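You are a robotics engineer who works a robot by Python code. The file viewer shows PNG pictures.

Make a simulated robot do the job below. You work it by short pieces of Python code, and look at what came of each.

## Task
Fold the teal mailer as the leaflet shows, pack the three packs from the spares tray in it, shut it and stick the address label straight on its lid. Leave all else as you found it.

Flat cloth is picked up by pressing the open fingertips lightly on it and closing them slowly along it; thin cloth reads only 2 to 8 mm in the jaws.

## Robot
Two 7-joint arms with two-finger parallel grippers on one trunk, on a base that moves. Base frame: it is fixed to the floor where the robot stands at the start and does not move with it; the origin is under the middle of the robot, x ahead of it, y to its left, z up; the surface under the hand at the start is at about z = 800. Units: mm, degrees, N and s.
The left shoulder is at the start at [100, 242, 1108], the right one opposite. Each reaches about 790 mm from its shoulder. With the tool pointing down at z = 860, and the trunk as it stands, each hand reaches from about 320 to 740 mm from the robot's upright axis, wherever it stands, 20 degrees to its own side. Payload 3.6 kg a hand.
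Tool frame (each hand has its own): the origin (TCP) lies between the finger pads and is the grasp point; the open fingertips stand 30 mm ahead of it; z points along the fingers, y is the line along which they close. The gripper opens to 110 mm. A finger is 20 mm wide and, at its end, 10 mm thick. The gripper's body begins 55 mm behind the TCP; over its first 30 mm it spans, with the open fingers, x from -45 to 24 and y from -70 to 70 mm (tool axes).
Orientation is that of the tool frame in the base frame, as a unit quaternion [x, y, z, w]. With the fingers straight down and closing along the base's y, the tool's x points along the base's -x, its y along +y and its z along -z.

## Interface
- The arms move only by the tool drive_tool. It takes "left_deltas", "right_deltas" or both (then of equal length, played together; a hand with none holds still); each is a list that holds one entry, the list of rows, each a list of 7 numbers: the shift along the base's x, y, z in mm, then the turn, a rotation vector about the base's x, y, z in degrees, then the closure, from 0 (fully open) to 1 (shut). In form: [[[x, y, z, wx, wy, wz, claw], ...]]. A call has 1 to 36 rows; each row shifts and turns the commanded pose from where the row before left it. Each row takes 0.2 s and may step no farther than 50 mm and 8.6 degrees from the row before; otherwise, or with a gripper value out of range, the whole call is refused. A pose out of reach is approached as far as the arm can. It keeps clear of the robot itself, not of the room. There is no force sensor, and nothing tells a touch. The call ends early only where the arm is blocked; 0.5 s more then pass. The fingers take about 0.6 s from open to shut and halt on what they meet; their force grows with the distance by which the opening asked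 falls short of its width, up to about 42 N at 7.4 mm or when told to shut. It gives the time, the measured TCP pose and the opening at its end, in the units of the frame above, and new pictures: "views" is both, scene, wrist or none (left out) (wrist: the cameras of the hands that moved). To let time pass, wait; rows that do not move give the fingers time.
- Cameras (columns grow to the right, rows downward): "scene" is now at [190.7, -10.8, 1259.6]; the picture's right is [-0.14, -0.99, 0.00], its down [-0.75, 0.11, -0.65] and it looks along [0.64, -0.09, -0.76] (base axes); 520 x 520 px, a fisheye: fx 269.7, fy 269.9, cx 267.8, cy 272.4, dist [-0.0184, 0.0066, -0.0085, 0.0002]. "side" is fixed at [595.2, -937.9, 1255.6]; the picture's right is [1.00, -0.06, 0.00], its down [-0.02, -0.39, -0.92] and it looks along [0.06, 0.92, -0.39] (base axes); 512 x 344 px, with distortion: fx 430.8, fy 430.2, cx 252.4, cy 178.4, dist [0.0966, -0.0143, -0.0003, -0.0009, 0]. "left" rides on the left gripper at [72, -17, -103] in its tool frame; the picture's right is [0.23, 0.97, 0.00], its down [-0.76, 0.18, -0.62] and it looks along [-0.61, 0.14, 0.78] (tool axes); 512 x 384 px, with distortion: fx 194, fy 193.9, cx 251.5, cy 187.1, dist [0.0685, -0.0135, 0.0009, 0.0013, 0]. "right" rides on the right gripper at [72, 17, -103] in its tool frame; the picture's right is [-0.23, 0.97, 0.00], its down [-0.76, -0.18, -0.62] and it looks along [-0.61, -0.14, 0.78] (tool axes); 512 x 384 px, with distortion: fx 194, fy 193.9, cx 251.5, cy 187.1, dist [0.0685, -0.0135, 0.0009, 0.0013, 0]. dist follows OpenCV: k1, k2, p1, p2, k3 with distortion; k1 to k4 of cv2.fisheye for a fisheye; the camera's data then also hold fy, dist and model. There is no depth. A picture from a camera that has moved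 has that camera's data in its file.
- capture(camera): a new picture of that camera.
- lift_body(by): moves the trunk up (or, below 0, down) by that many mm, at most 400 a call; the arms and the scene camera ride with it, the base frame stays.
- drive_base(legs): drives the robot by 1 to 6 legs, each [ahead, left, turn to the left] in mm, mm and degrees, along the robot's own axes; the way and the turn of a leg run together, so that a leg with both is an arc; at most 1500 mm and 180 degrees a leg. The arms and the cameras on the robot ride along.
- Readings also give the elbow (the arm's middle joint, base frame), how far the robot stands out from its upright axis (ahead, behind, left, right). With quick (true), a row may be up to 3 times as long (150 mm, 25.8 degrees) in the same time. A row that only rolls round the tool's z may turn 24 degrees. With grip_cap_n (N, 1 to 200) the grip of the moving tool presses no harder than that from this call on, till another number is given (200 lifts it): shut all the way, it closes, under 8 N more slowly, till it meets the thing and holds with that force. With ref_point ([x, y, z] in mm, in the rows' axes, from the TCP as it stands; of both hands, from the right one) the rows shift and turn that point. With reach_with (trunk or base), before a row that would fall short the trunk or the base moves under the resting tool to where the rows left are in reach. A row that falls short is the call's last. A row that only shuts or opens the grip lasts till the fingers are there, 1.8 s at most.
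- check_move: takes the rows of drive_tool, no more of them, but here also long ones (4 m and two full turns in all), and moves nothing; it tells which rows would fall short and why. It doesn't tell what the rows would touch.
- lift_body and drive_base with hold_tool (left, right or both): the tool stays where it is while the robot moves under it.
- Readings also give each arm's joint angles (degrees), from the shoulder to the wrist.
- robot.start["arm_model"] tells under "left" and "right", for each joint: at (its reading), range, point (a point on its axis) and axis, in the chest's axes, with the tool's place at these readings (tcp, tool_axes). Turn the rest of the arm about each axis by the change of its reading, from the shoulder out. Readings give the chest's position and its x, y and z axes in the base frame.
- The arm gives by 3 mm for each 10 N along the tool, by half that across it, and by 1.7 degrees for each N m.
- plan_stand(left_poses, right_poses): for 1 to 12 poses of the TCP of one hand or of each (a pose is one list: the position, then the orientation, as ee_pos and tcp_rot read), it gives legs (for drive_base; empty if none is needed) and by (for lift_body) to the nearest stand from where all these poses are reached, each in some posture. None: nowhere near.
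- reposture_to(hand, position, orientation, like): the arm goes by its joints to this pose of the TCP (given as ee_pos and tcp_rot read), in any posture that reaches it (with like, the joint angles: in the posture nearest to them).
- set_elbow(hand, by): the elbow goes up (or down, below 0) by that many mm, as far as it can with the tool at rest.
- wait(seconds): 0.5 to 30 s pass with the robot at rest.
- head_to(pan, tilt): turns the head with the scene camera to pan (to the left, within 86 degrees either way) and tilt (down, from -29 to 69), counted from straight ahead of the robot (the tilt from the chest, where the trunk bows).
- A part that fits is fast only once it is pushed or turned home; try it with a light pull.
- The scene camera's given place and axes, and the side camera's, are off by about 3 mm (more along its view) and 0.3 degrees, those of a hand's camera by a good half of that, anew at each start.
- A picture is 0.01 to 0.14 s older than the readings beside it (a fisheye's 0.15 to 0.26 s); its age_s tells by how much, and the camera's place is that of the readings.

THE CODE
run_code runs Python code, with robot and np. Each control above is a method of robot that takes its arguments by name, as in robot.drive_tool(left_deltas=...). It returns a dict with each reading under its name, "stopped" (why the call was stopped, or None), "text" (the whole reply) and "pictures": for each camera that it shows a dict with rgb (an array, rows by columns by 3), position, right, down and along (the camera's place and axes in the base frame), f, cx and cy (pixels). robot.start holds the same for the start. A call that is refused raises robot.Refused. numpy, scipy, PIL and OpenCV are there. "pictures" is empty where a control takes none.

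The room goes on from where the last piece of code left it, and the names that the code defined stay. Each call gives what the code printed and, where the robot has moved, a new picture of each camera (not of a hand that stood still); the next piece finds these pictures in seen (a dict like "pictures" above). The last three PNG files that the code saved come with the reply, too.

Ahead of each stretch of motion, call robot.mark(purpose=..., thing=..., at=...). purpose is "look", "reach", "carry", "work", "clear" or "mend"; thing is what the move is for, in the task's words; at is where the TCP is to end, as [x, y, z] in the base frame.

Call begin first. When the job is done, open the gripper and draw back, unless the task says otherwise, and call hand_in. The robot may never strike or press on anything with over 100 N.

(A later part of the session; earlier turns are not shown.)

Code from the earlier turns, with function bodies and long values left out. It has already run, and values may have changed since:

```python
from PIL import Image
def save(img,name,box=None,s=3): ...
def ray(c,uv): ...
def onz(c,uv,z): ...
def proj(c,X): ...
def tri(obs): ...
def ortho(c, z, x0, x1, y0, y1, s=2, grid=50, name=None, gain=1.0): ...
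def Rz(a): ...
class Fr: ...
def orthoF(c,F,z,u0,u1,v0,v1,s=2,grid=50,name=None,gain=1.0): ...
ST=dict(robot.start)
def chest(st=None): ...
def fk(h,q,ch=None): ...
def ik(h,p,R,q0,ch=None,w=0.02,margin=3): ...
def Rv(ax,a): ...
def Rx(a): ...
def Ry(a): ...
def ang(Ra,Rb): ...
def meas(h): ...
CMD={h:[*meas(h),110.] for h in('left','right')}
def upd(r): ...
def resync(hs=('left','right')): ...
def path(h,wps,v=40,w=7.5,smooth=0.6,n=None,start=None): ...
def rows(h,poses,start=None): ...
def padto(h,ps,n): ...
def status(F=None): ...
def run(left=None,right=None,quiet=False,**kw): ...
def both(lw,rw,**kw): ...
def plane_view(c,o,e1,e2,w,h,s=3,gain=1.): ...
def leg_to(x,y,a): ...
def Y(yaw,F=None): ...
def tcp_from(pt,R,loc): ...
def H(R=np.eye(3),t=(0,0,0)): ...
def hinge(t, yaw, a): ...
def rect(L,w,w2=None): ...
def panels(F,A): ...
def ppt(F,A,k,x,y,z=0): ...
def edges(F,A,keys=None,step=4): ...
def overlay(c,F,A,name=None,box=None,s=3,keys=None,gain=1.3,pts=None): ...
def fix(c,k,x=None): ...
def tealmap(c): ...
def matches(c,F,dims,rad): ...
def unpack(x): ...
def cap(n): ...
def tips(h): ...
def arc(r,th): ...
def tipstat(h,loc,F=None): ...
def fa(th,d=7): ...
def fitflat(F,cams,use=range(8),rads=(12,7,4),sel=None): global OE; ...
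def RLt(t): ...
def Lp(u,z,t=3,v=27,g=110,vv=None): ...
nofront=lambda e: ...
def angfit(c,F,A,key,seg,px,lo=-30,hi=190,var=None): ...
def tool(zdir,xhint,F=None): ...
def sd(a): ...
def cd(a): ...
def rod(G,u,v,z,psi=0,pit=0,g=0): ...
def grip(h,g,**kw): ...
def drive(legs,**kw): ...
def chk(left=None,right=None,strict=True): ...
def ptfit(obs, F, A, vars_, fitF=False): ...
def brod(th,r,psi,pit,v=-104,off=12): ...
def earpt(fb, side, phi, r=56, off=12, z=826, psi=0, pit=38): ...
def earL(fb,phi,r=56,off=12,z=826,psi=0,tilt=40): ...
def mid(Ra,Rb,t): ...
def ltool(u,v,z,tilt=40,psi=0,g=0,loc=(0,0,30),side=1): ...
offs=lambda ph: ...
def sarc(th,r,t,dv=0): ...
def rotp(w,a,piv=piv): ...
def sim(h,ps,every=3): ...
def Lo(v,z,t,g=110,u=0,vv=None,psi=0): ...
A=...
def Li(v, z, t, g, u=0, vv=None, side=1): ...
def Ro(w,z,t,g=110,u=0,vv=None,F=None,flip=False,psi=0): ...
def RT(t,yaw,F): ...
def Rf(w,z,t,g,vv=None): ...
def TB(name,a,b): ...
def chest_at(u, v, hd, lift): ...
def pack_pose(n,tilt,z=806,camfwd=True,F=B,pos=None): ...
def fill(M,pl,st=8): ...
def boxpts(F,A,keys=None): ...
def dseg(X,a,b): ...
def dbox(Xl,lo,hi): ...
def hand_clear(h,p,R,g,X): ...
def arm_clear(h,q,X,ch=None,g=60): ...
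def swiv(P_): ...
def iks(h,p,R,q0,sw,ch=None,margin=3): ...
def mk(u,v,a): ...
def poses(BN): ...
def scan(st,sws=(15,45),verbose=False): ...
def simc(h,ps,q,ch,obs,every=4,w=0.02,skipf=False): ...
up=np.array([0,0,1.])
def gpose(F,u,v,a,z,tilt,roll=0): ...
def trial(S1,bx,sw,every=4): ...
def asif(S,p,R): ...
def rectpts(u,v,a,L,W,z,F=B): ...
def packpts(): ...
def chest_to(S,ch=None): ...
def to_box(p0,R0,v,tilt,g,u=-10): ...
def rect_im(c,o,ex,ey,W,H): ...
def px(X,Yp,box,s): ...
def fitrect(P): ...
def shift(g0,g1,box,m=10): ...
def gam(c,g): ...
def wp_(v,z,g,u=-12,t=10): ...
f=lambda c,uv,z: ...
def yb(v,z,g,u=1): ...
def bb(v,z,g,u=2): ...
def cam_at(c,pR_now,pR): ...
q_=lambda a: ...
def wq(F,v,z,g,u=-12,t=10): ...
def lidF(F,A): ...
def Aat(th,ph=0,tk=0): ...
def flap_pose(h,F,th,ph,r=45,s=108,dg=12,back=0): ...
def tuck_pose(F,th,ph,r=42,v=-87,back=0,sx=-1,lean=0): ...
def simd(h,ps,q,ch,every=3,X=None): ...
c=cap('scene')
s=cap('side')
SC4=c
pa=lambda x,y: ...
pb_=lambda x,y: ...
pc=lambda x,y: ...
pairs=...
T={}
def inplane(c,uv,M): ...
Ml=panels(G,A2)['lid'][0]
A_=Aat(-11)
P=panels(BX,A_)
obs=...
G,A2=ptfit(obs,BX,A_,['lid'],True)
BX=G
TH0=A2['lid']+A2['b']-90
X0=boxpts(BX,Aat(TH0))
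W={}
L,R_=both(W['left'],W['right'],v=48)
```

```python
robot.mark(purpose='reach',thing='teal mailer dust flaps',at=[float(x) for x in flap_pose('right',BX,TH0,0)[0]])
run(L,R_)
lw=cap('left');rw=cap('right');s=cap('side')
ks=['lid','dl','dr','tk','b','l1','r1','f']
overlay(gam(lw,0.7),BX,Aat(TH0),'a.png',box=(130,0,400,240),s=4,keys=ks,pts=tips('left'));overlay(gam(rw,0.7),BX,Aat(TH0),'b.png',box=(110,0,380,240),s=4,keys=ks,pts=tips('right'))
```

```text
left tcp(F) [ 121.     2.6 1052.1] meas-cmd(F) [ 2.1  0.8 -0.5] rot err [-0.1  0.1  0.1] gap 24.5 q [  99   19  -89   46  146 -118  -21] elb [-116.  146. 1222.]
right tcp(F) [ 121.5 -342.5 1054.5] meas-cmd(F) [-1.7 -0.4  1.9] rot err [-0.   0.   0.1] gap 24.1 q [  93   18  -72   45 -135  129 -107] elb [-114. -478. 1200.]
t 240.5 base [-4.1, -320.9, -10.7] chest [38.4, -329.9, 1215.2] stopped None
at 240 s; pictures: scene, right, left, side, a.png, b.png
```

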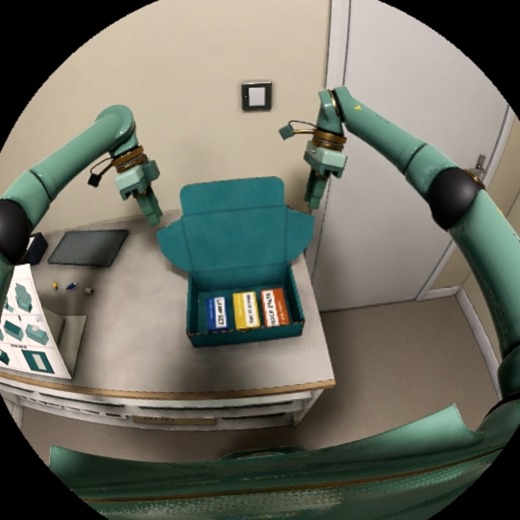

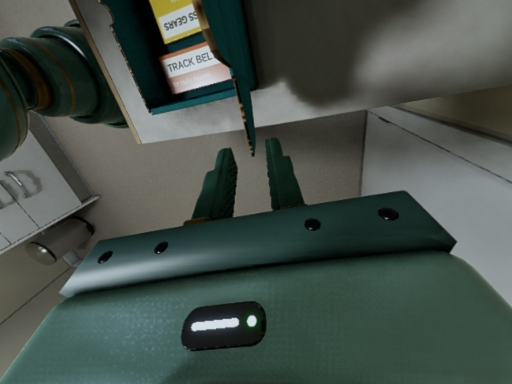

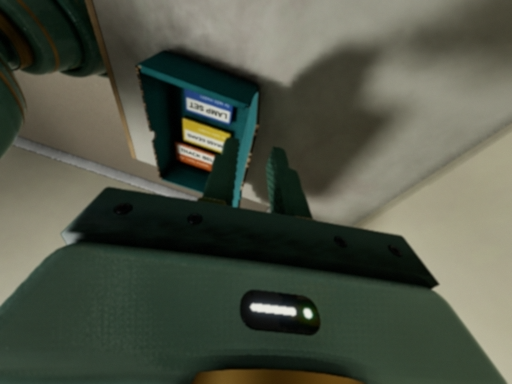

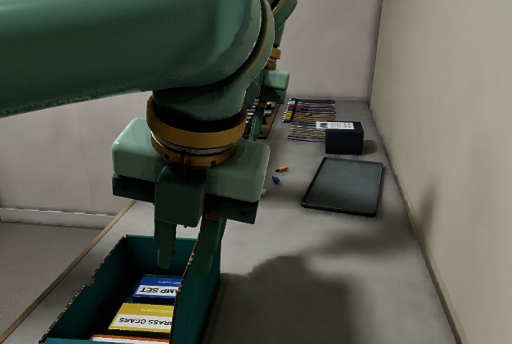

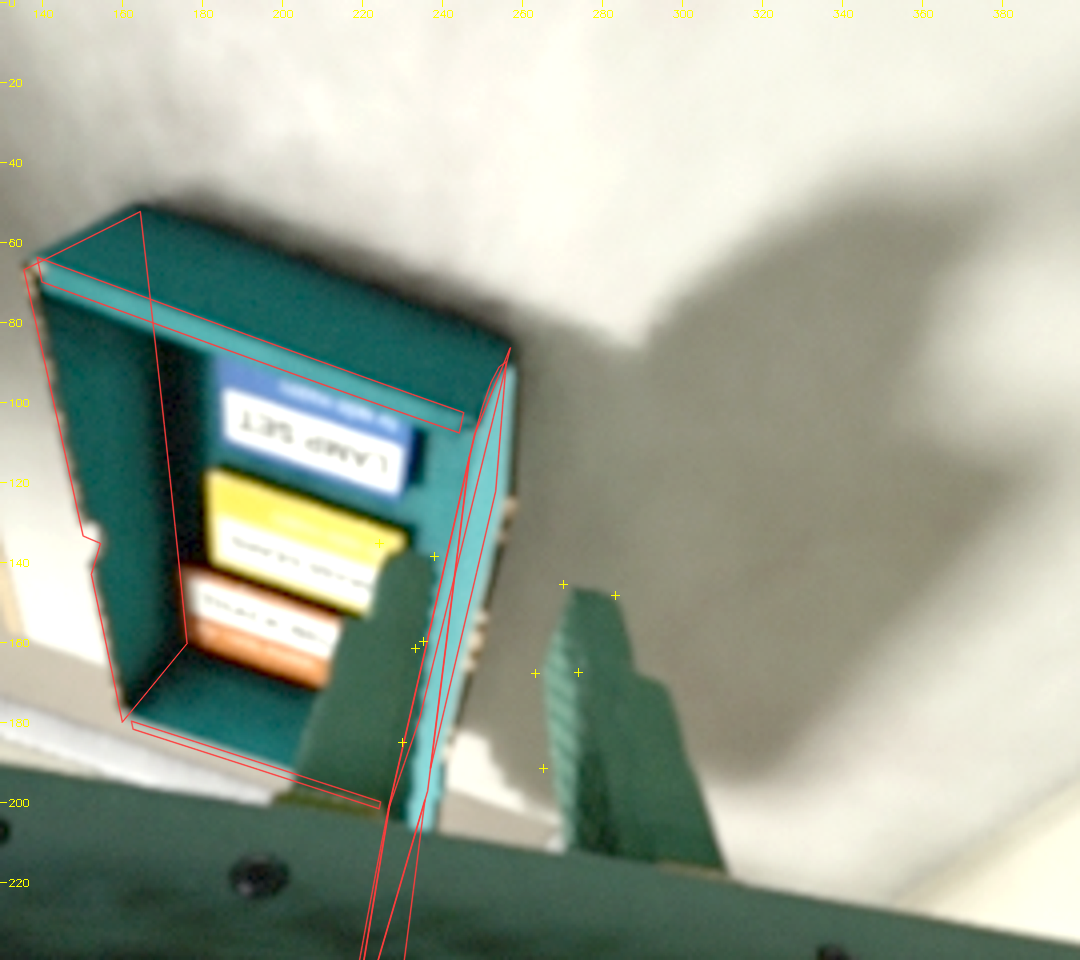

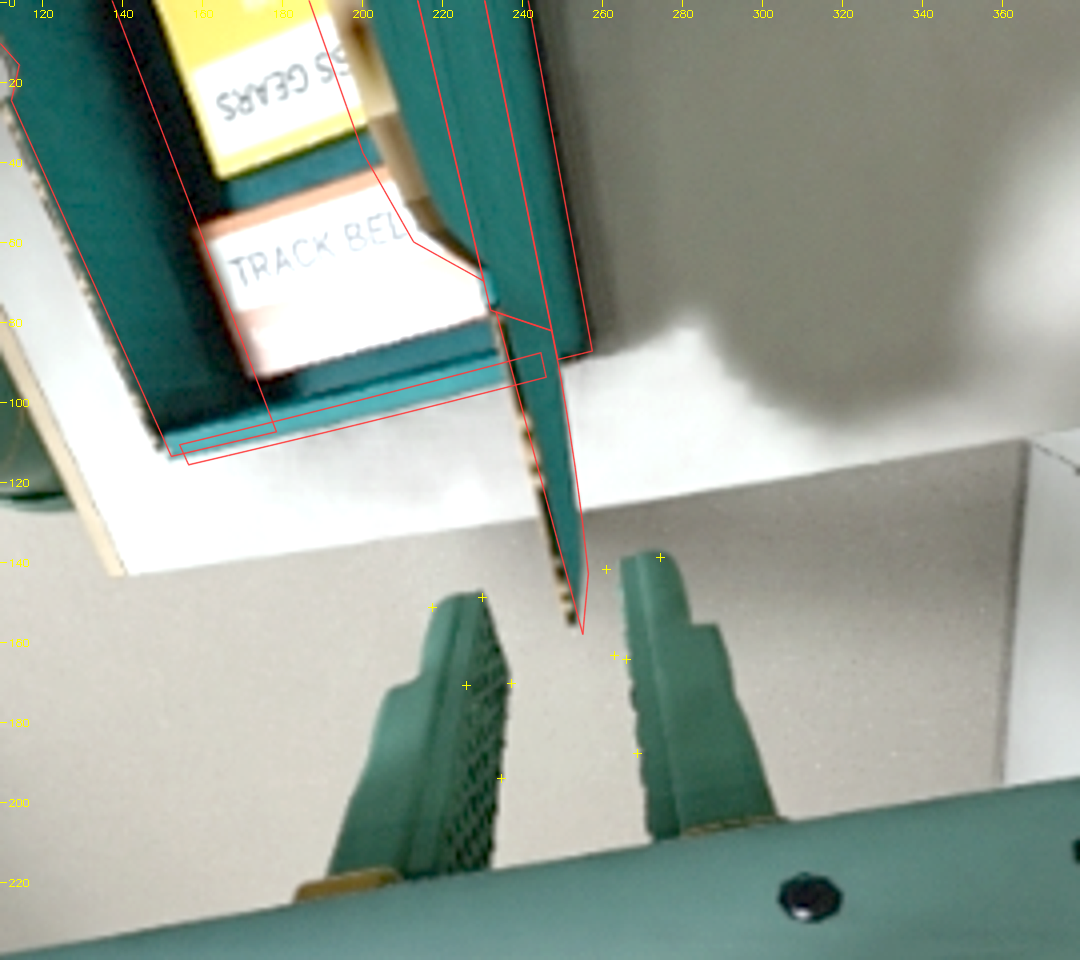

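```python
L,R_=both([(*flap_pose('left',BX,TH0,0),20,18)],[(*flap_pose('right',BX,TH0,0),20,18)],smooth=0.4)
L+=[[*L[-1][:2],0]]*2;R_+=[[*R_[-1][:2],0]]*2
chk(L,R_)
run(L,R_,grip_cap_n=18)
assert ST['left_finger_gap']<5 and ST['right_finger_gap']<5
lw=cap('left');rw=cap('right')
overlay(gam(rw,0.7),BX,Aat(TH0),'a.png',box=(150,0,350,240),s=3,keys=ks)
FOLD=[(-10,15),(-9,30),(-8,45),(-6,60),(-3,75),(2,89),(9,95),(17,95),(27,95)]
L,R_=both([(*flap_pose('left',BX,*t),0) for t in FOLD],[(*flap_pose('right',BX,*t),0) for t in FOLD],w=6.5,smooth=0.5)
chk(L,R_)
robot.mark(purpose='work',thing='teal mailer dust flaps',at=[float(x) for x in R_[-1][0]])
run(L,R_)
c=cap('scene');s=cap('side');lw=cap('left');rw=cap('right')
An=Aat(27,93)
overlay(gam(c,0.8),BX,An,'b.png',box=(140,170,350,370),s=4.5,keys=ks);overlay(gam(s,0.7),BX,An,'c.png',box=(0,110,260,344),s=4,keys=ks)
```

```text
check: 6 every row is in reach
left tcp(F) [ 114.4   -7.3 1010.6] meas-cmd(F) [ 2.6 -0.3 -1.6] rot err [-0.   0.2 -0. ] gap 2.3 q [  95   20  -89   50  140 -112  -22] elb [-118.  152. 1200.]
right tcp(F) [ 118.2 -331.3 1011.5] meas-cmd(F) [ 2.3  2.1 -0.7] rot err [-0.1 -0.2  0.1] gap 2.3 q [  88   18  -71   48 -135  123 -103] elb [-116. -480. 1172.]
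t 243.2 base [-4.1, -320.9, -10.7] chest [38.4, -329.9, 1215.2] stopped None
check: 20 every row is in reach
left tcp(F) [-18.7 -63.7 974.3] meas-cmd(F) [ 0.7  0.6 -1.9] rot err [-0.4 -0.1  0.4] gap 2.3 q [ 114   24 -125  126   70  -86  147] elb [-135.  180. 1276.]
right tcp(F) [ -15.9 -278.   975.8] meas-cmd(F) [ 0.8  1.4 -0.4] rot err [ 0.1 -0.2 -0.5] gap 2.3 q [ 107   29 -118  126 -164   91   88] elb [-137. -537. 1240.]
t 247.7 base [-4.0, -320.8, -10.7] chest [40.1, -329.1, 1210.9] stopped None
at 248 s; pictures: scene, right, left, side, a.png, b.png, c.png
```

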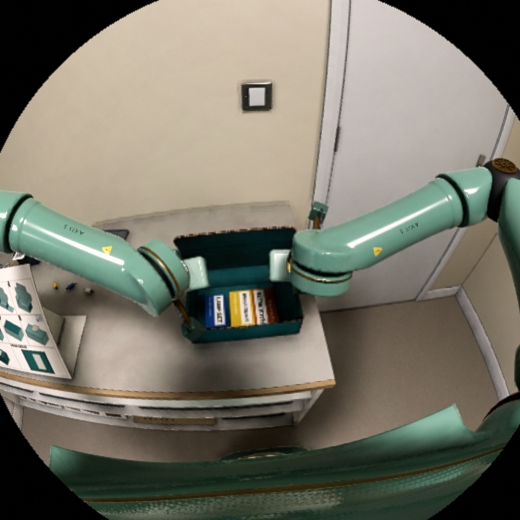

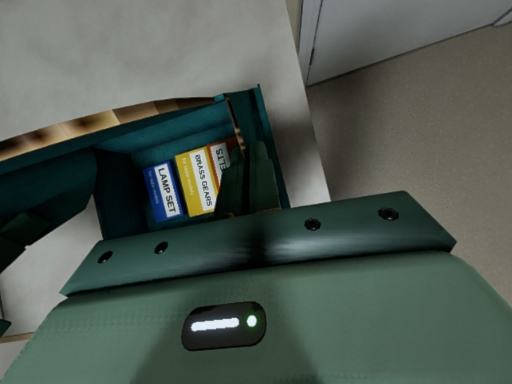

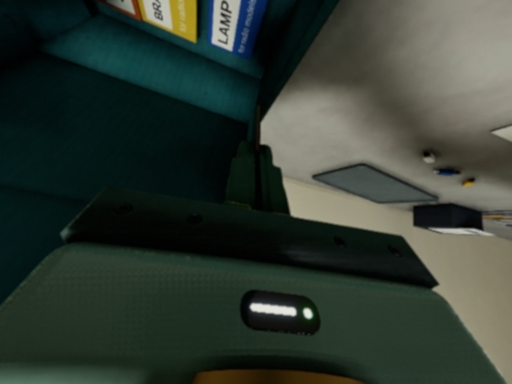

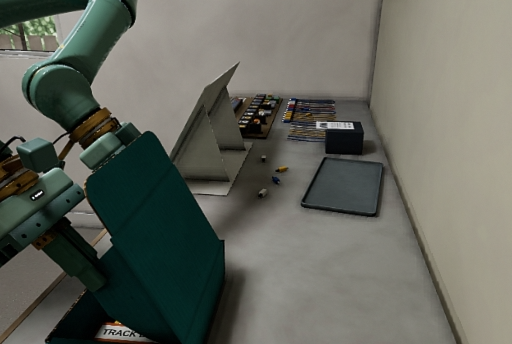

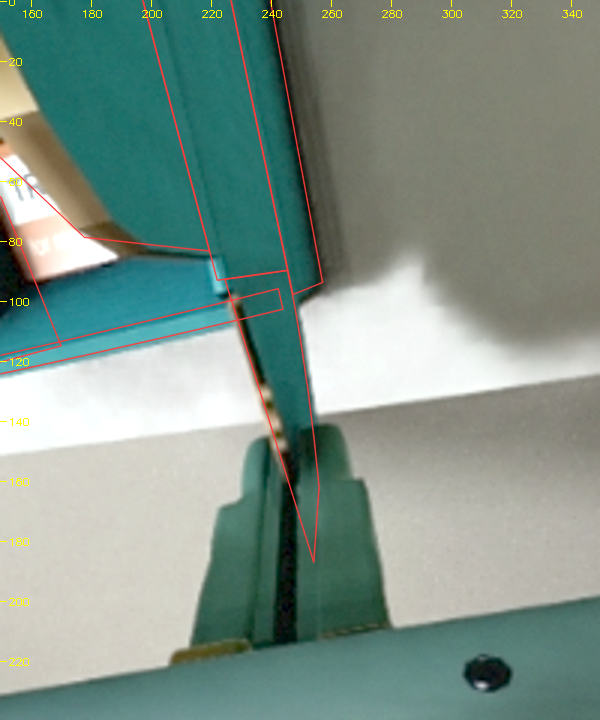

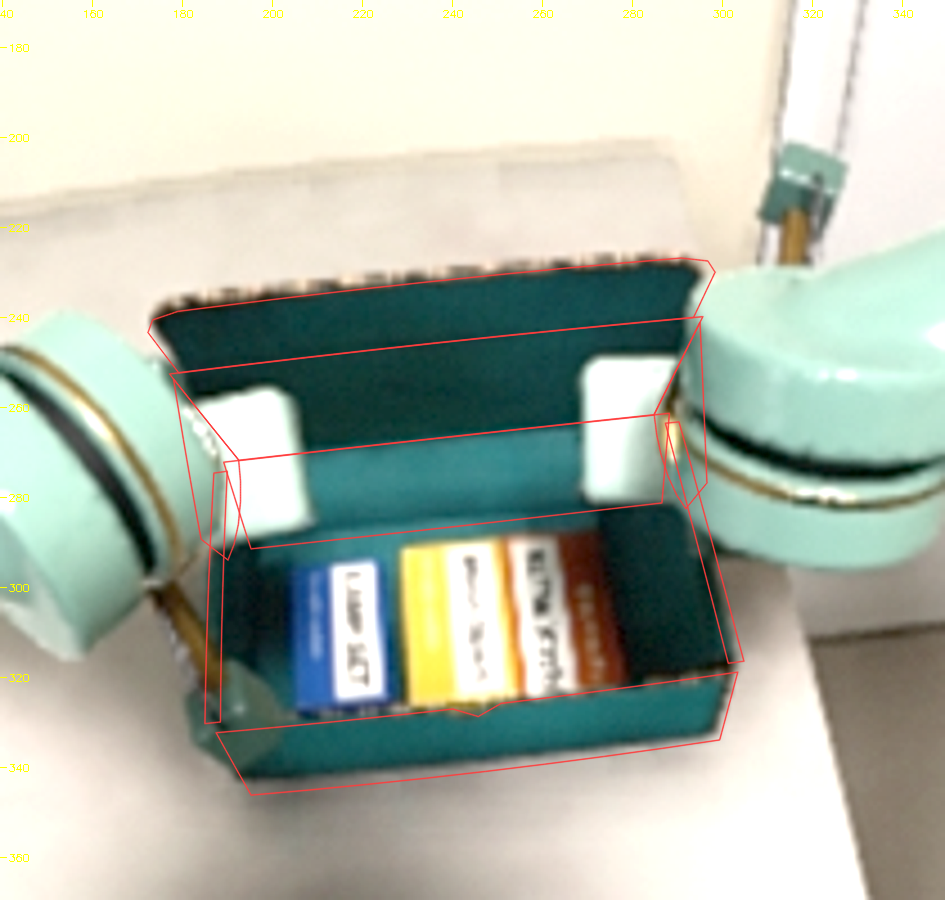

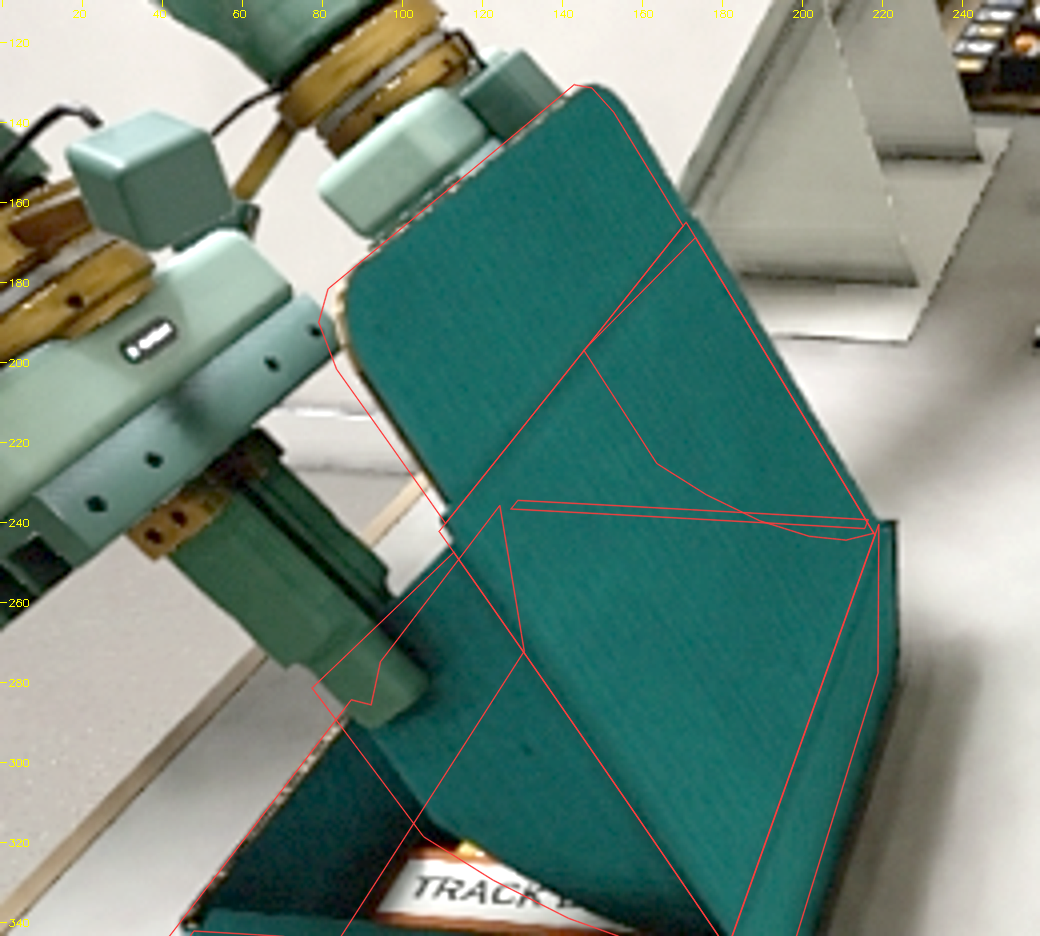

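```python
RW5=rw;LW5=lw;SC5=c;SD5=s
overlay(gam(rw,0.5),BX,None,'a.png',box=(80,70,310,250),s=5.5,gain=1.5)
overlay(gam(lw,0.5),BX,None,'b.png',box=(90,0,350,170),s=5,gain=1.5)
overlay(gam(c,0.55),BX,None,'c.png',box=(180,260,315,350),s=9,gain=1.3)
print(BX.l(rw['position']),BX.l(lw['position']))
```

```text
[ -35.9 -126.6 1100.5] [-145.    82.8 1010.8]
at 248 s; pictures: a.png, b.png, c.png
```

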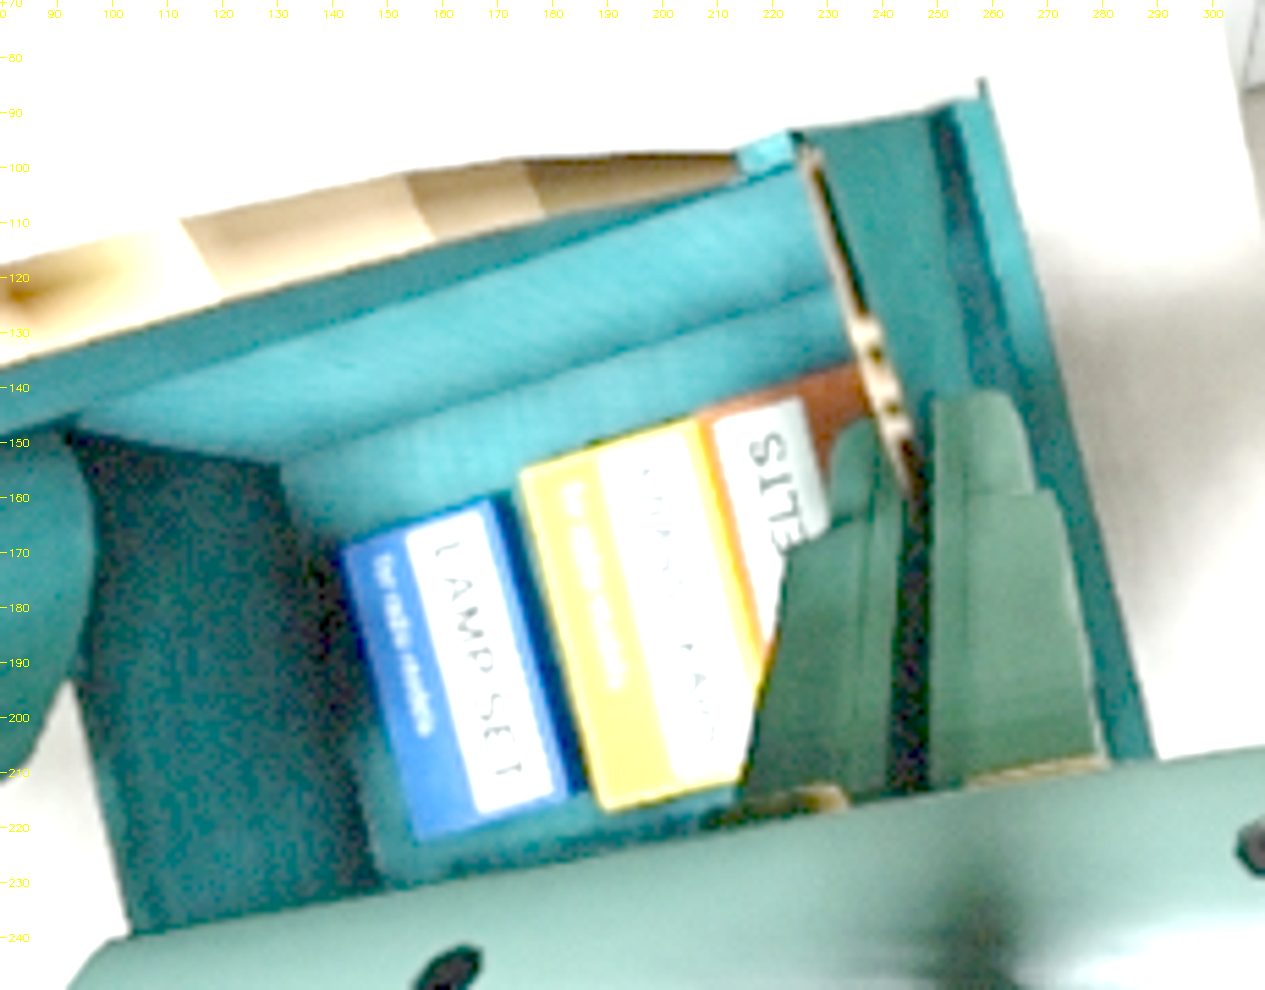

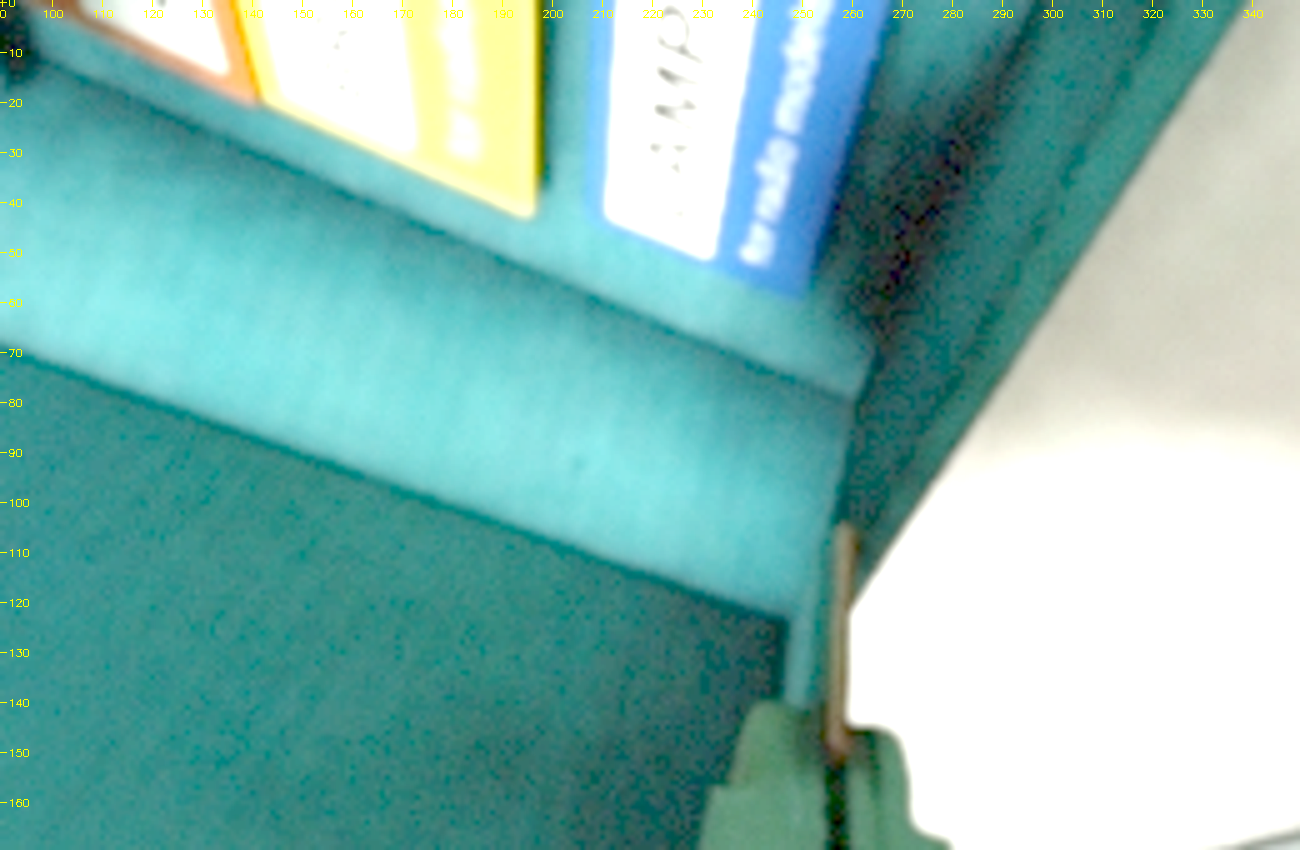

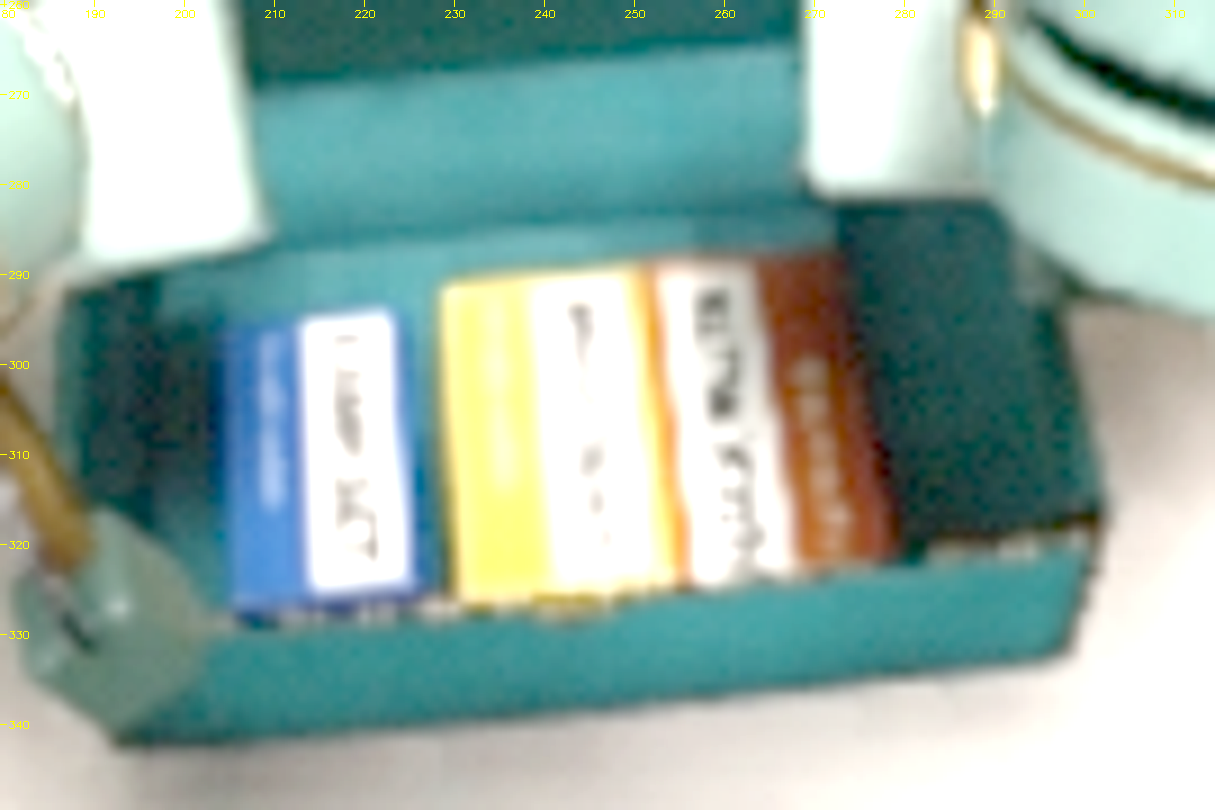

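```python
print('R top outer',[f(RW5,a,876) for a in((258.3,84),(259,88),(274,146),(289.5,207))],'inner',[f(RW5,a,876) for a in((252.5,89),(281,207))])
print('L top outer',[f(LW5,a,876) for a in((337,0),(299,61),(259.6,122))],'L foot',[f(LW5,a,803.5) for a in((297,0),(264,68))])
print('back foot (R cam)',[f(RW5,a,803) for a in((131,154),(229,121))],'(L cam)',[f(LW5,a,803) for a in((103,14),(259,80))])
print('hinge (L cam)',[f(LW5,a,876) for a in((92,71),(246,123))])
print('scene front bottom',[f(SC5,a,800) for a in((192.4,342.3),(298.6,332.4))],'was',[f(SC4,a,800) for a in(pa(317,1240),pb_(436,1190))])
print('orange',[f(SC5,a,818.5) for a in((251.5,288.5),(272.5,288),(279.5,322))],'R foot',[f(SC5,a,812) for a in((272.5,282),(280,321))])
```

```text
R top outer [array([  84.5, -123.7,  876. ]), array([  79.9, -123.3,  876. ]), array([  11.2, -122.9,  876. ]), array([ -60.6, -121.6,  876. ])] inner [array([  81.5, -115.9,  876. ]), array([ -58.3, -112.4,  876. ])]
L top outer [array([-67.8, 126.8, 876. ]), array([-26.4, 126.5, 876. ]), array([ 67.5, 124.2, 876. ])] L foot [array([-14.1, 119.1, 803.5]), array([ 64.5, 115. , 803.5])]
back foot (R cam) [array([ 85.2, 116.9, 803. ]), array([ 85.4, -64.2, 803. ])] (L cam) [array([ 82.8, -73.4, 803. ]), array([ 86.4, 115.1, 803. ])]
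hinge (L cam) [array([ 80.3, -60.7, 876. ]), array([ 79.3, 109.4, 876. ])]
scene front bottom [array([-66.6, 127.8, 800. ]), array([ -73., -120.,  800.])] was [array([-78.5, 121.8, 800. ]), array([ -80. , -127.8,  800. ])]
orange [array([ 56.1, -25.8, 818.5]), array([ 50.1, -78. , 818.5]), array([-48.7, -78.2, 818.5])] R foot [array([ 74., -82., 812.]), array([-42.6, -80.8, 812. ])]
at 248 s; pictures: none, as the robot has not moved
```

```python
BL=BX   # frame in which the left hand holds the flap
BX=Fr(*BX.w([6.5,1,0])[:2],BX.a-0.8);A.update(b=90.5,r1=75,r2=75)
def rq(v,z,g,u=-20,t=38):
    p,R=gpose(BX,u,v,0,z,t);return [p,R,g]
p,R,g=CMD['right']
ps=[[p,R,8],[p-BX.R[:,1]*3,R,18]]
ps+=path('right',[(p-BX.R[:,1]*10-up*8,rq(0,0,0)[1],34,14),tuple(rq(-119.7,880,34))+(26,),tuple(rq(-119.7,860,34))+(14,)],start=ps[-1],smooth=0.4)
X1=boxpts(BX,Aat(27,84),keys=['lid','tk','dr','f'])
simd('right',ps+[rq(-119.7,845,9),rq(-119.7,832,9)],np.array(ST['right_joint angles']),chest(),2,X1)
chk(None,ps+[rq(-119.7,845,9),rq(-119.7,828,9)])
robot.mark(purpose='mend',thing='teal mailer right inner wall',at=[float(x) for x in rq(-119.7,830,0)[0]])
run(None,ps)
rw=cap('right');c=cap('scene')
overlay(gam(rw,0.55),BX,None,'a.png',box=(120,0,360,240),s=4.5,gain=1.4,pts=np.array([BX.w([u,v,876]) for u in(-40,0,40) for v in(-115.6,-123.8)]))
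overlay(gam(c,0.6),BX,None,'b.png',box=(170,210,350,360),s=6,gain=1.2)
```

```text
0 [ -32. -109.  976.] [ 112   27 -123  126 -161   86   93] e0 d323 elb [-136. -530. 1266.] {'fing': -4, 'cam': 26}
  2 [ -32. -116.  971.] [ 112   28 -125  126 -161   84   92] e0 d322 elb [-138. -535. 1266.] {'fing': 10, 'cam': 23}
  4 [ -36. -119.  930.] [ 120   15 -143  124 -161   69  114] e0 d331 elb [-128. -474. 1304.] {'fing': 16, 'cam': 7}
  5 [ -38. -120.  910.] [ 117   14 -144  122 -161   68  115] e5 d341 elb [-122. -465. 1291.] {'fing': 19, 'body': 20, 'cam': 4}
  6 [ -38. -120.  896.] [ 115   13 -144  120 -161   68  114] e8 d349 elb [-119. -463. 1279.] {'fing': 24, 'body': 15, 'cam': 2}
  7 [ -38. -120.  890.] [ 114   13 -144  120 -161   68  114] e9 d353 elb [-118. -462. 1274.] {'fing': 26, 'body': 17, 'cam': 2}
  8 [ -38. -120.  875.] [ 111   13 -144  117 -161   68  114] e12 d362 elb [-115. -459. 1261.] {'fing': 27, 'body': 21, 'cam': 3}
  9 [ -38. -120.  862.] [ 109   12 -144  115 -161   67  113] e14 d370 elb [-113. -457. 1250.] {'fing': 21, 'body': 20, 'cam': 0}
check: 10 right hand would fall short: row 8, 10 (row 8: joint 3, 5 at its end (1 is at the shoulder); short by 8.0 mm and 1.0 degrees; another posture of the arm reaches the last pose; with reach_with the robot looks for a place from which the rows are in reach)
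Traceback (most recent call last):
  File "code130", line 10, in <module>
    chk(None,ps+[rq(-119.7,845,9),rq(-119.7,828,9)])
    ~~~^^^^^^^^^^^^^^^^^^^^^^^^^^^^^^^^^^^^^^^^^^^^^
  File "code32", line 10, in chk
    if strict and 'every row' not in t: raise RuntimeError('reach')
                                        ^^^^^^^^^^^^^^^^^^^^^^^^^^^
RuntimeError: reach
at 248 s; pictures: scene, side
```

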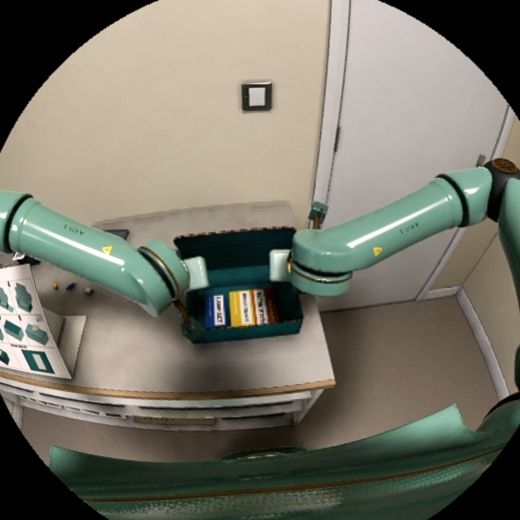

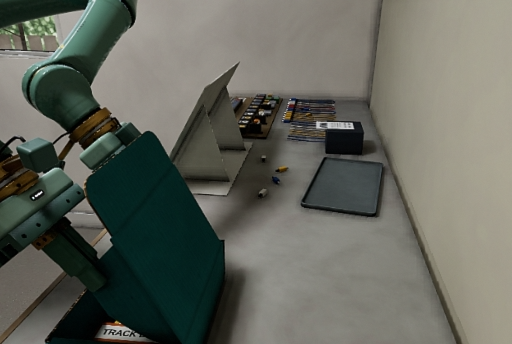

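```python
def mkps(u,t):
    p,R,g=CMD['right']
    ps=[[p,R,8],[p-BX.R[:,1]*3,R,18]]
    ps+=path('right',[(p-BX.R[:,1]*10-up*8,R,34,14),tuple(rq(-119.7,884,34,u,t))+(26,),tuple(rq(-119.7,860,34,u,t))+(14,)],start=ps[-1],smooth=0.4)
    return ps
for u,t in((-32,30),(-34,27),(-36,24)):
    ps=mkps(u,t);ex=[rq(-119.7,845,9,u,t),rq(-119.7,826,9,u,t)]
    print(u,t);simd('right',ps+ex,np.array(ST['right_joint angles']),chest(),3,X1);chk(None,ps+ex,strict=False)
```

```text
-32 30
  0 [ -32. -109.  976.] [ 112   27 -123  126 -161   86   93] e0 d323 elb [-136. -530. 1266.] {'fing': -4, 'cam': 26}
  3 [ -36. -119.  953.] [ 111   28 -127  126 -160   81   94] e0 d326 elb [-136. -534. 1260.] {'fing': 14, 'cam': 16}
  6 [ -47. -120.  898.] [ 104   27 -129  121 -158   76   92] e0 d348 elb [-130. -528. 1227.] {'body': 19, 'cam': 6}
  9 [ -47. -120.  857.] [ 104   21 -136  116 -161   69  102] e0 d367 elb [-120. -500. 1220.] {'fing': 10, 'body': 21, 'cam': 0}
check: 10 every row is in reach
-34 27
  0 [ -32. -109.  976.] [ 112   27 -123  126 -161   86   93] e0 d323 elb [-136. -530. 1266.] {'fing': -4, 'cam': 26}
  3 [ -36. -119.  953.] [ 111   28 -126  125 -159   81   93] e0 d328 elb [-137. -535. 1259.] {'fing': 14, 'cam': 16}
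  6 [ -48. -120.  898.] [ 104   27 -127  120 -153   74   89] e0 d352 elb [-131. -531. 1227.] {'fing': 29, 'body': 17, 'cam': 6}
  9 [ -48. -120.  857.] [  99   26 -129  115 -158   72   91] e0 d371 elb [-128. -524. 1197.] {'fing': 11, 'body': 23, 'cam': -1, 'wr': 29}
check: 10 every row is in reach
-36 24
  0 [ -32. -109.  976.] [ 112   27 -123  126 -161   86   93] e0 d323 elb [-136. -530. 1266.] {'fing': -4, 'cam': 26}
  3 [ -37. -119.  953.] [ 111   29 -126  125 -158   81   92] e0 d329 elb [-138. -537. 1258.] {'fing': 14, 'cam': 15}
  6 [ -48. -120.  898.] [ 104   28 -126  118 -148   73   85] e0 d358 elb [-132. -534. 1227.] {'fing': 29, 'body': 14, 'cam': 6}
  9 [ -48. -120.  857.] [  99   26 -127  114 -153   71   88] e0 d375 elb [-129. -526. 1198.] {'fing': 12, 'body': 24, 'cam': -2, 'wr': 24}
check: 10 every row is in reach
at 248 s; pictures: scene, side
```

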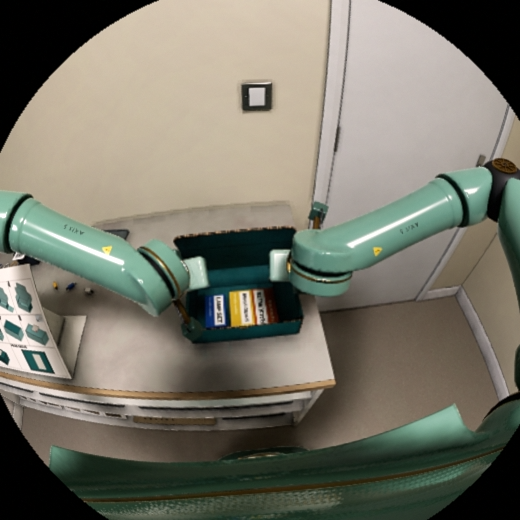

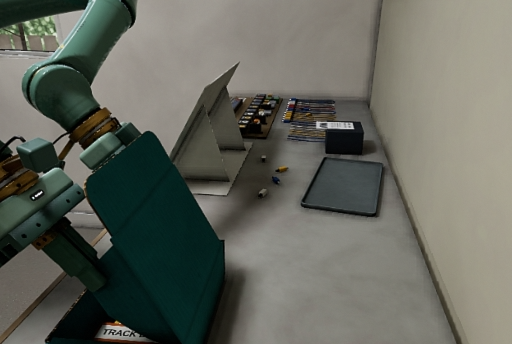

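```python
U_,T_=-32,30
ps=mkps(U_,T_);chk(None,ps)
robot.mark(purpose='mend',thing='teal mailer right inner wall',at=[float(x) for x in rq(-119.7,830,0,U_,T_)[0]])
run(None,ps)
rw=cap('right');c=cap('scene')
overlay(gam(rw,0.55),BX,None,'a.png',box=(120,0,360,240),s=4.5,gain=1.4,pts=np.array([BX.w([u,v,876]) for u in(-20,10,40) for v in(-115.6,-123.8)]))
overlay(gam(c,0.6),BX,None,'b.png',box=(170,210,350,360),s=6,gain=1.2)
```

```text
check: 8 every row is in reach
left tcp(F) [-18.7 -64.6 975.7] meas-cmd(F) [ 0.7 -0.2 -0.5] rot err [-0.2  0.3  0.1] gap 2.3 q [ 114   24 -125  125   71  -85  146] elb [-131.  179. 1272.]
right tcp(F) [ -31.1 -291.4  888.6] meas-cmd(F) [ 0.8 -1.3 -2.4] rot err [ 0.2 -0.  -0.2] gap 33.6 q [  98   30 -123  120 -162   80   86] elb [-137. -543. 1197.]
t 250.0 base [-4.1, -320.9, -10.7] chest [39.9, -330.1, 1211.8] stopped None
at 250 s; pictures: scene, right, side, a.png, b.png
```

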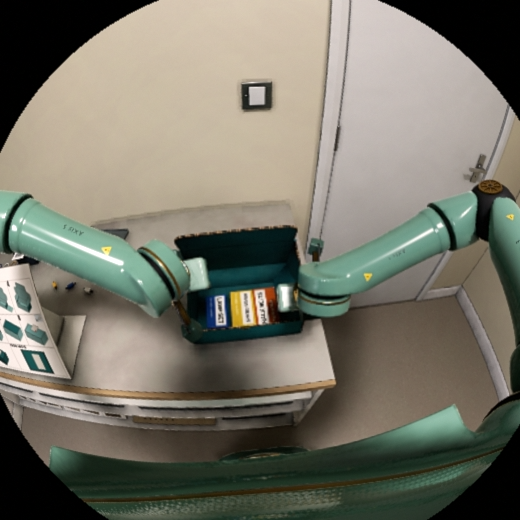

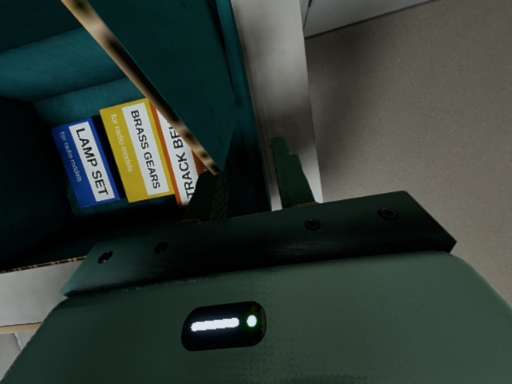

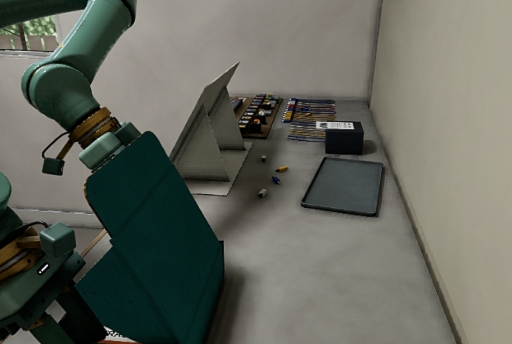

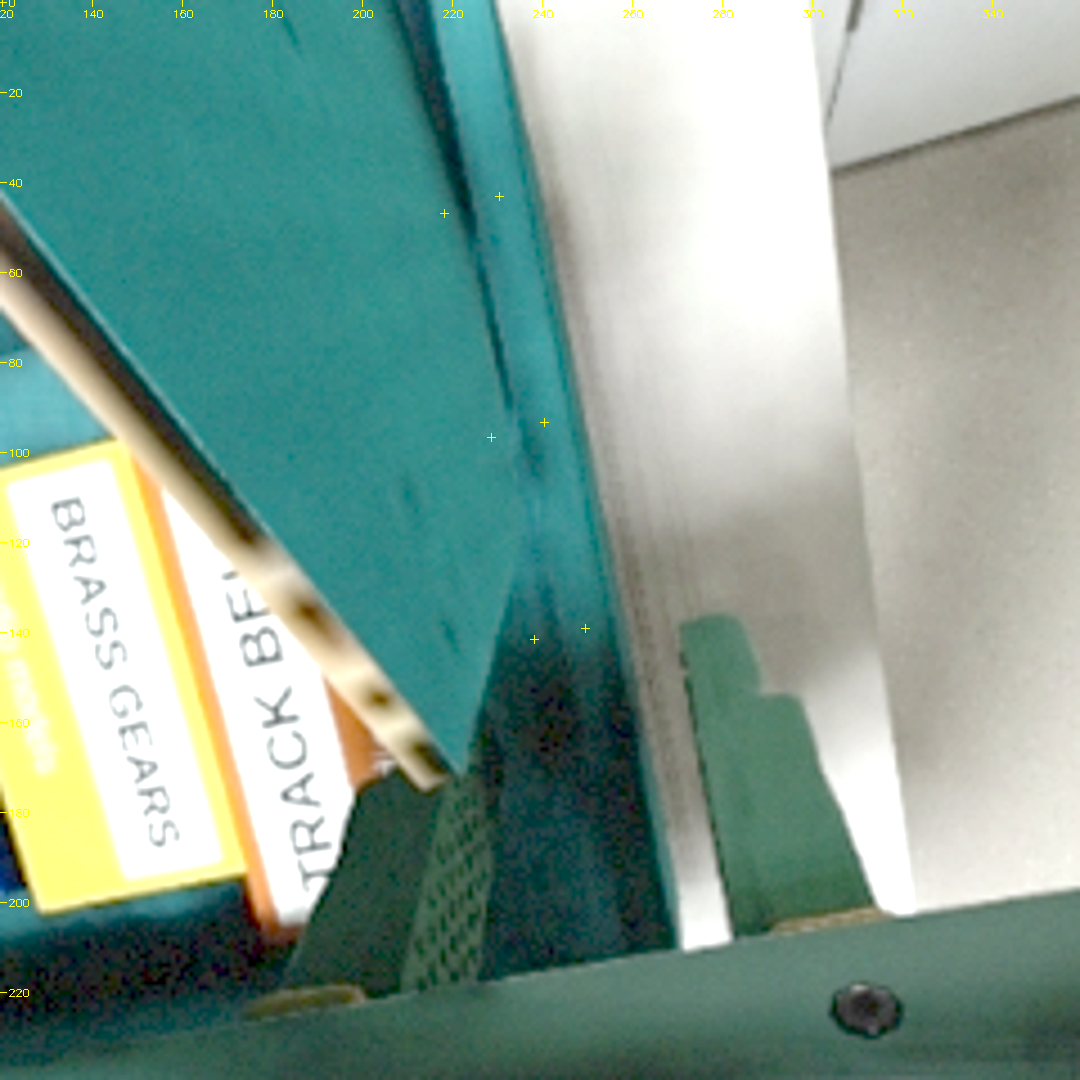

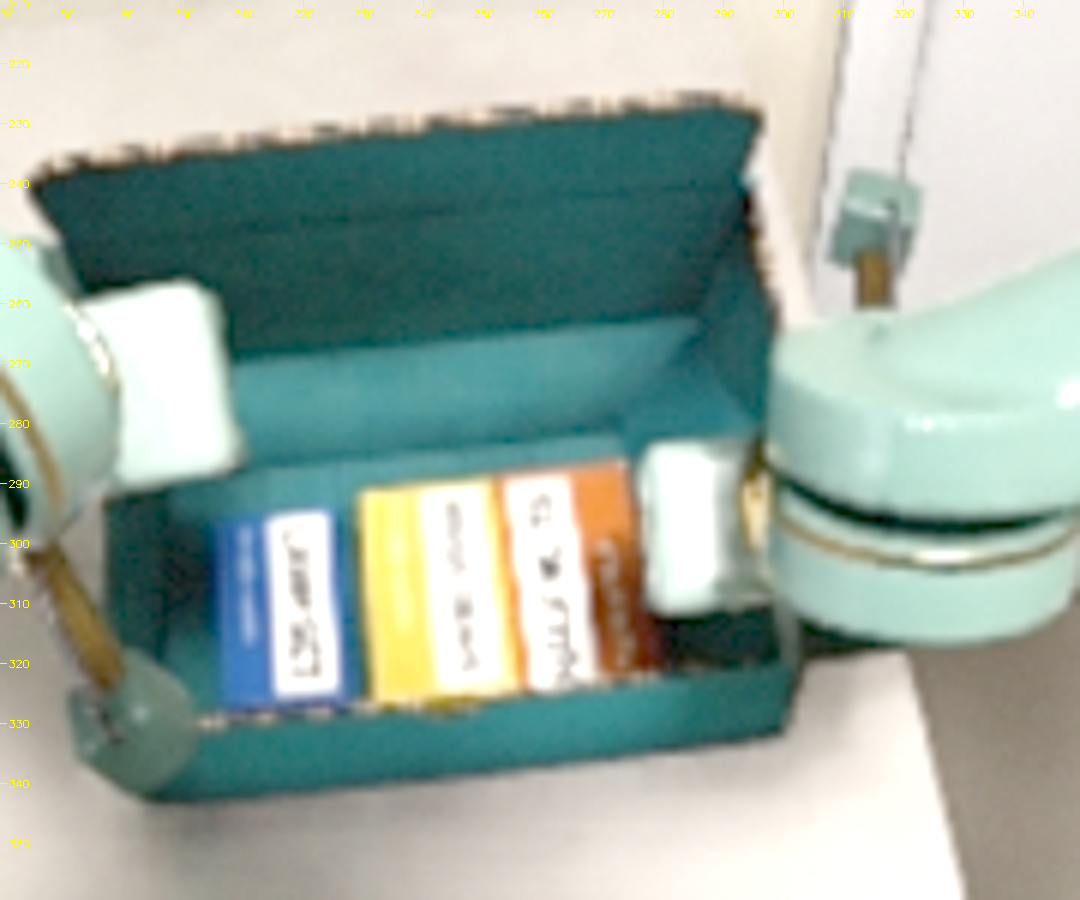

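```python
BX=Fr(*BX.w([0,-3,0])[:2],BX.a)
q_=lambda v,z,g:rq(v,z,g,U_,T_)
ps=[q_(-120,859,25),q_(-120,856,18),q_(-119.8,853.5,12),q_(-119.7,851,0),q_(-119.7,849,0),q_(-119.7,846,0)]+[q_(-119.7,z,0) for z in(842,838,834,830,826)]
chk(None,ps)
run(None,ps,grip_cap_n=16)
rA=cap('right')
run(None,[q_(-119.7,826,7),q_(-119.7,826,10.5),q_(-119.7,826,14),q_(-119.7,826,18),q_(-119.5,827,25),q_(-119,829,34)])
rB=cap('right');c=cap('scene')
Image.fromarray(np.concatenate([overlay(gam(x,0.5),BX,None,box=(160,0,300,220),s=5,gain=1.5) for x in(rA,rB)],1)).save('a.png')
overlay(gam(c,0.6),BX,None,'b.png',box=(170,210,350,360),s=6,gain=1.2)
```

```text
check: 11 every row is in reach
left tcp(F) [-18.8 -65.3 976. ] meas-cmd(F) [ 0.6 -0.9 -0.2] rot err [ 0.1 -0.  -0.4] gap 2.3 q [ 113   24 -125  125   70  -85  146] elb [-133.  176. 1275.]
right tcp(F) [ -31.5 -292.   862.5] meas-cmd(F) [0.4 1.1 5.5] rot err [ 0.3 -0.4  0.1] gap 11.1 q [  98   26 -129  116 -164   75   93] elb [-133. -528. 1196.]
t 252.6 base [-4.1, -320.9, -10.7] chest [38.2, -329.3, 1213.8] stopped None
left tcp(F) [-18.4 -64.  975.4] meas-cmd(F) [ 1.   0.4 -0.8] rot err [ 0.1  0.2 -0.1] gap 2.3 q [ 113   24 -125  125   70  -85  146] elb [-134.  175. 1278.]
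right tcp(F) [ -32.1 -291.1  859.3] meas-cmd(F) [-0.2  1.3 -0.7] rot err [ 0.   0.3 -0.4] gap 34.4 q [  97   26 -129  116 -164   75   93] elb [-128. -525. 1196.]
t 254.3 base [-4.1, -320.9, -10.7] chest [38.0, -330.5, 1214.8] stopped None
at 254 s; pictures: scene, right, side, a.png, b.png
```

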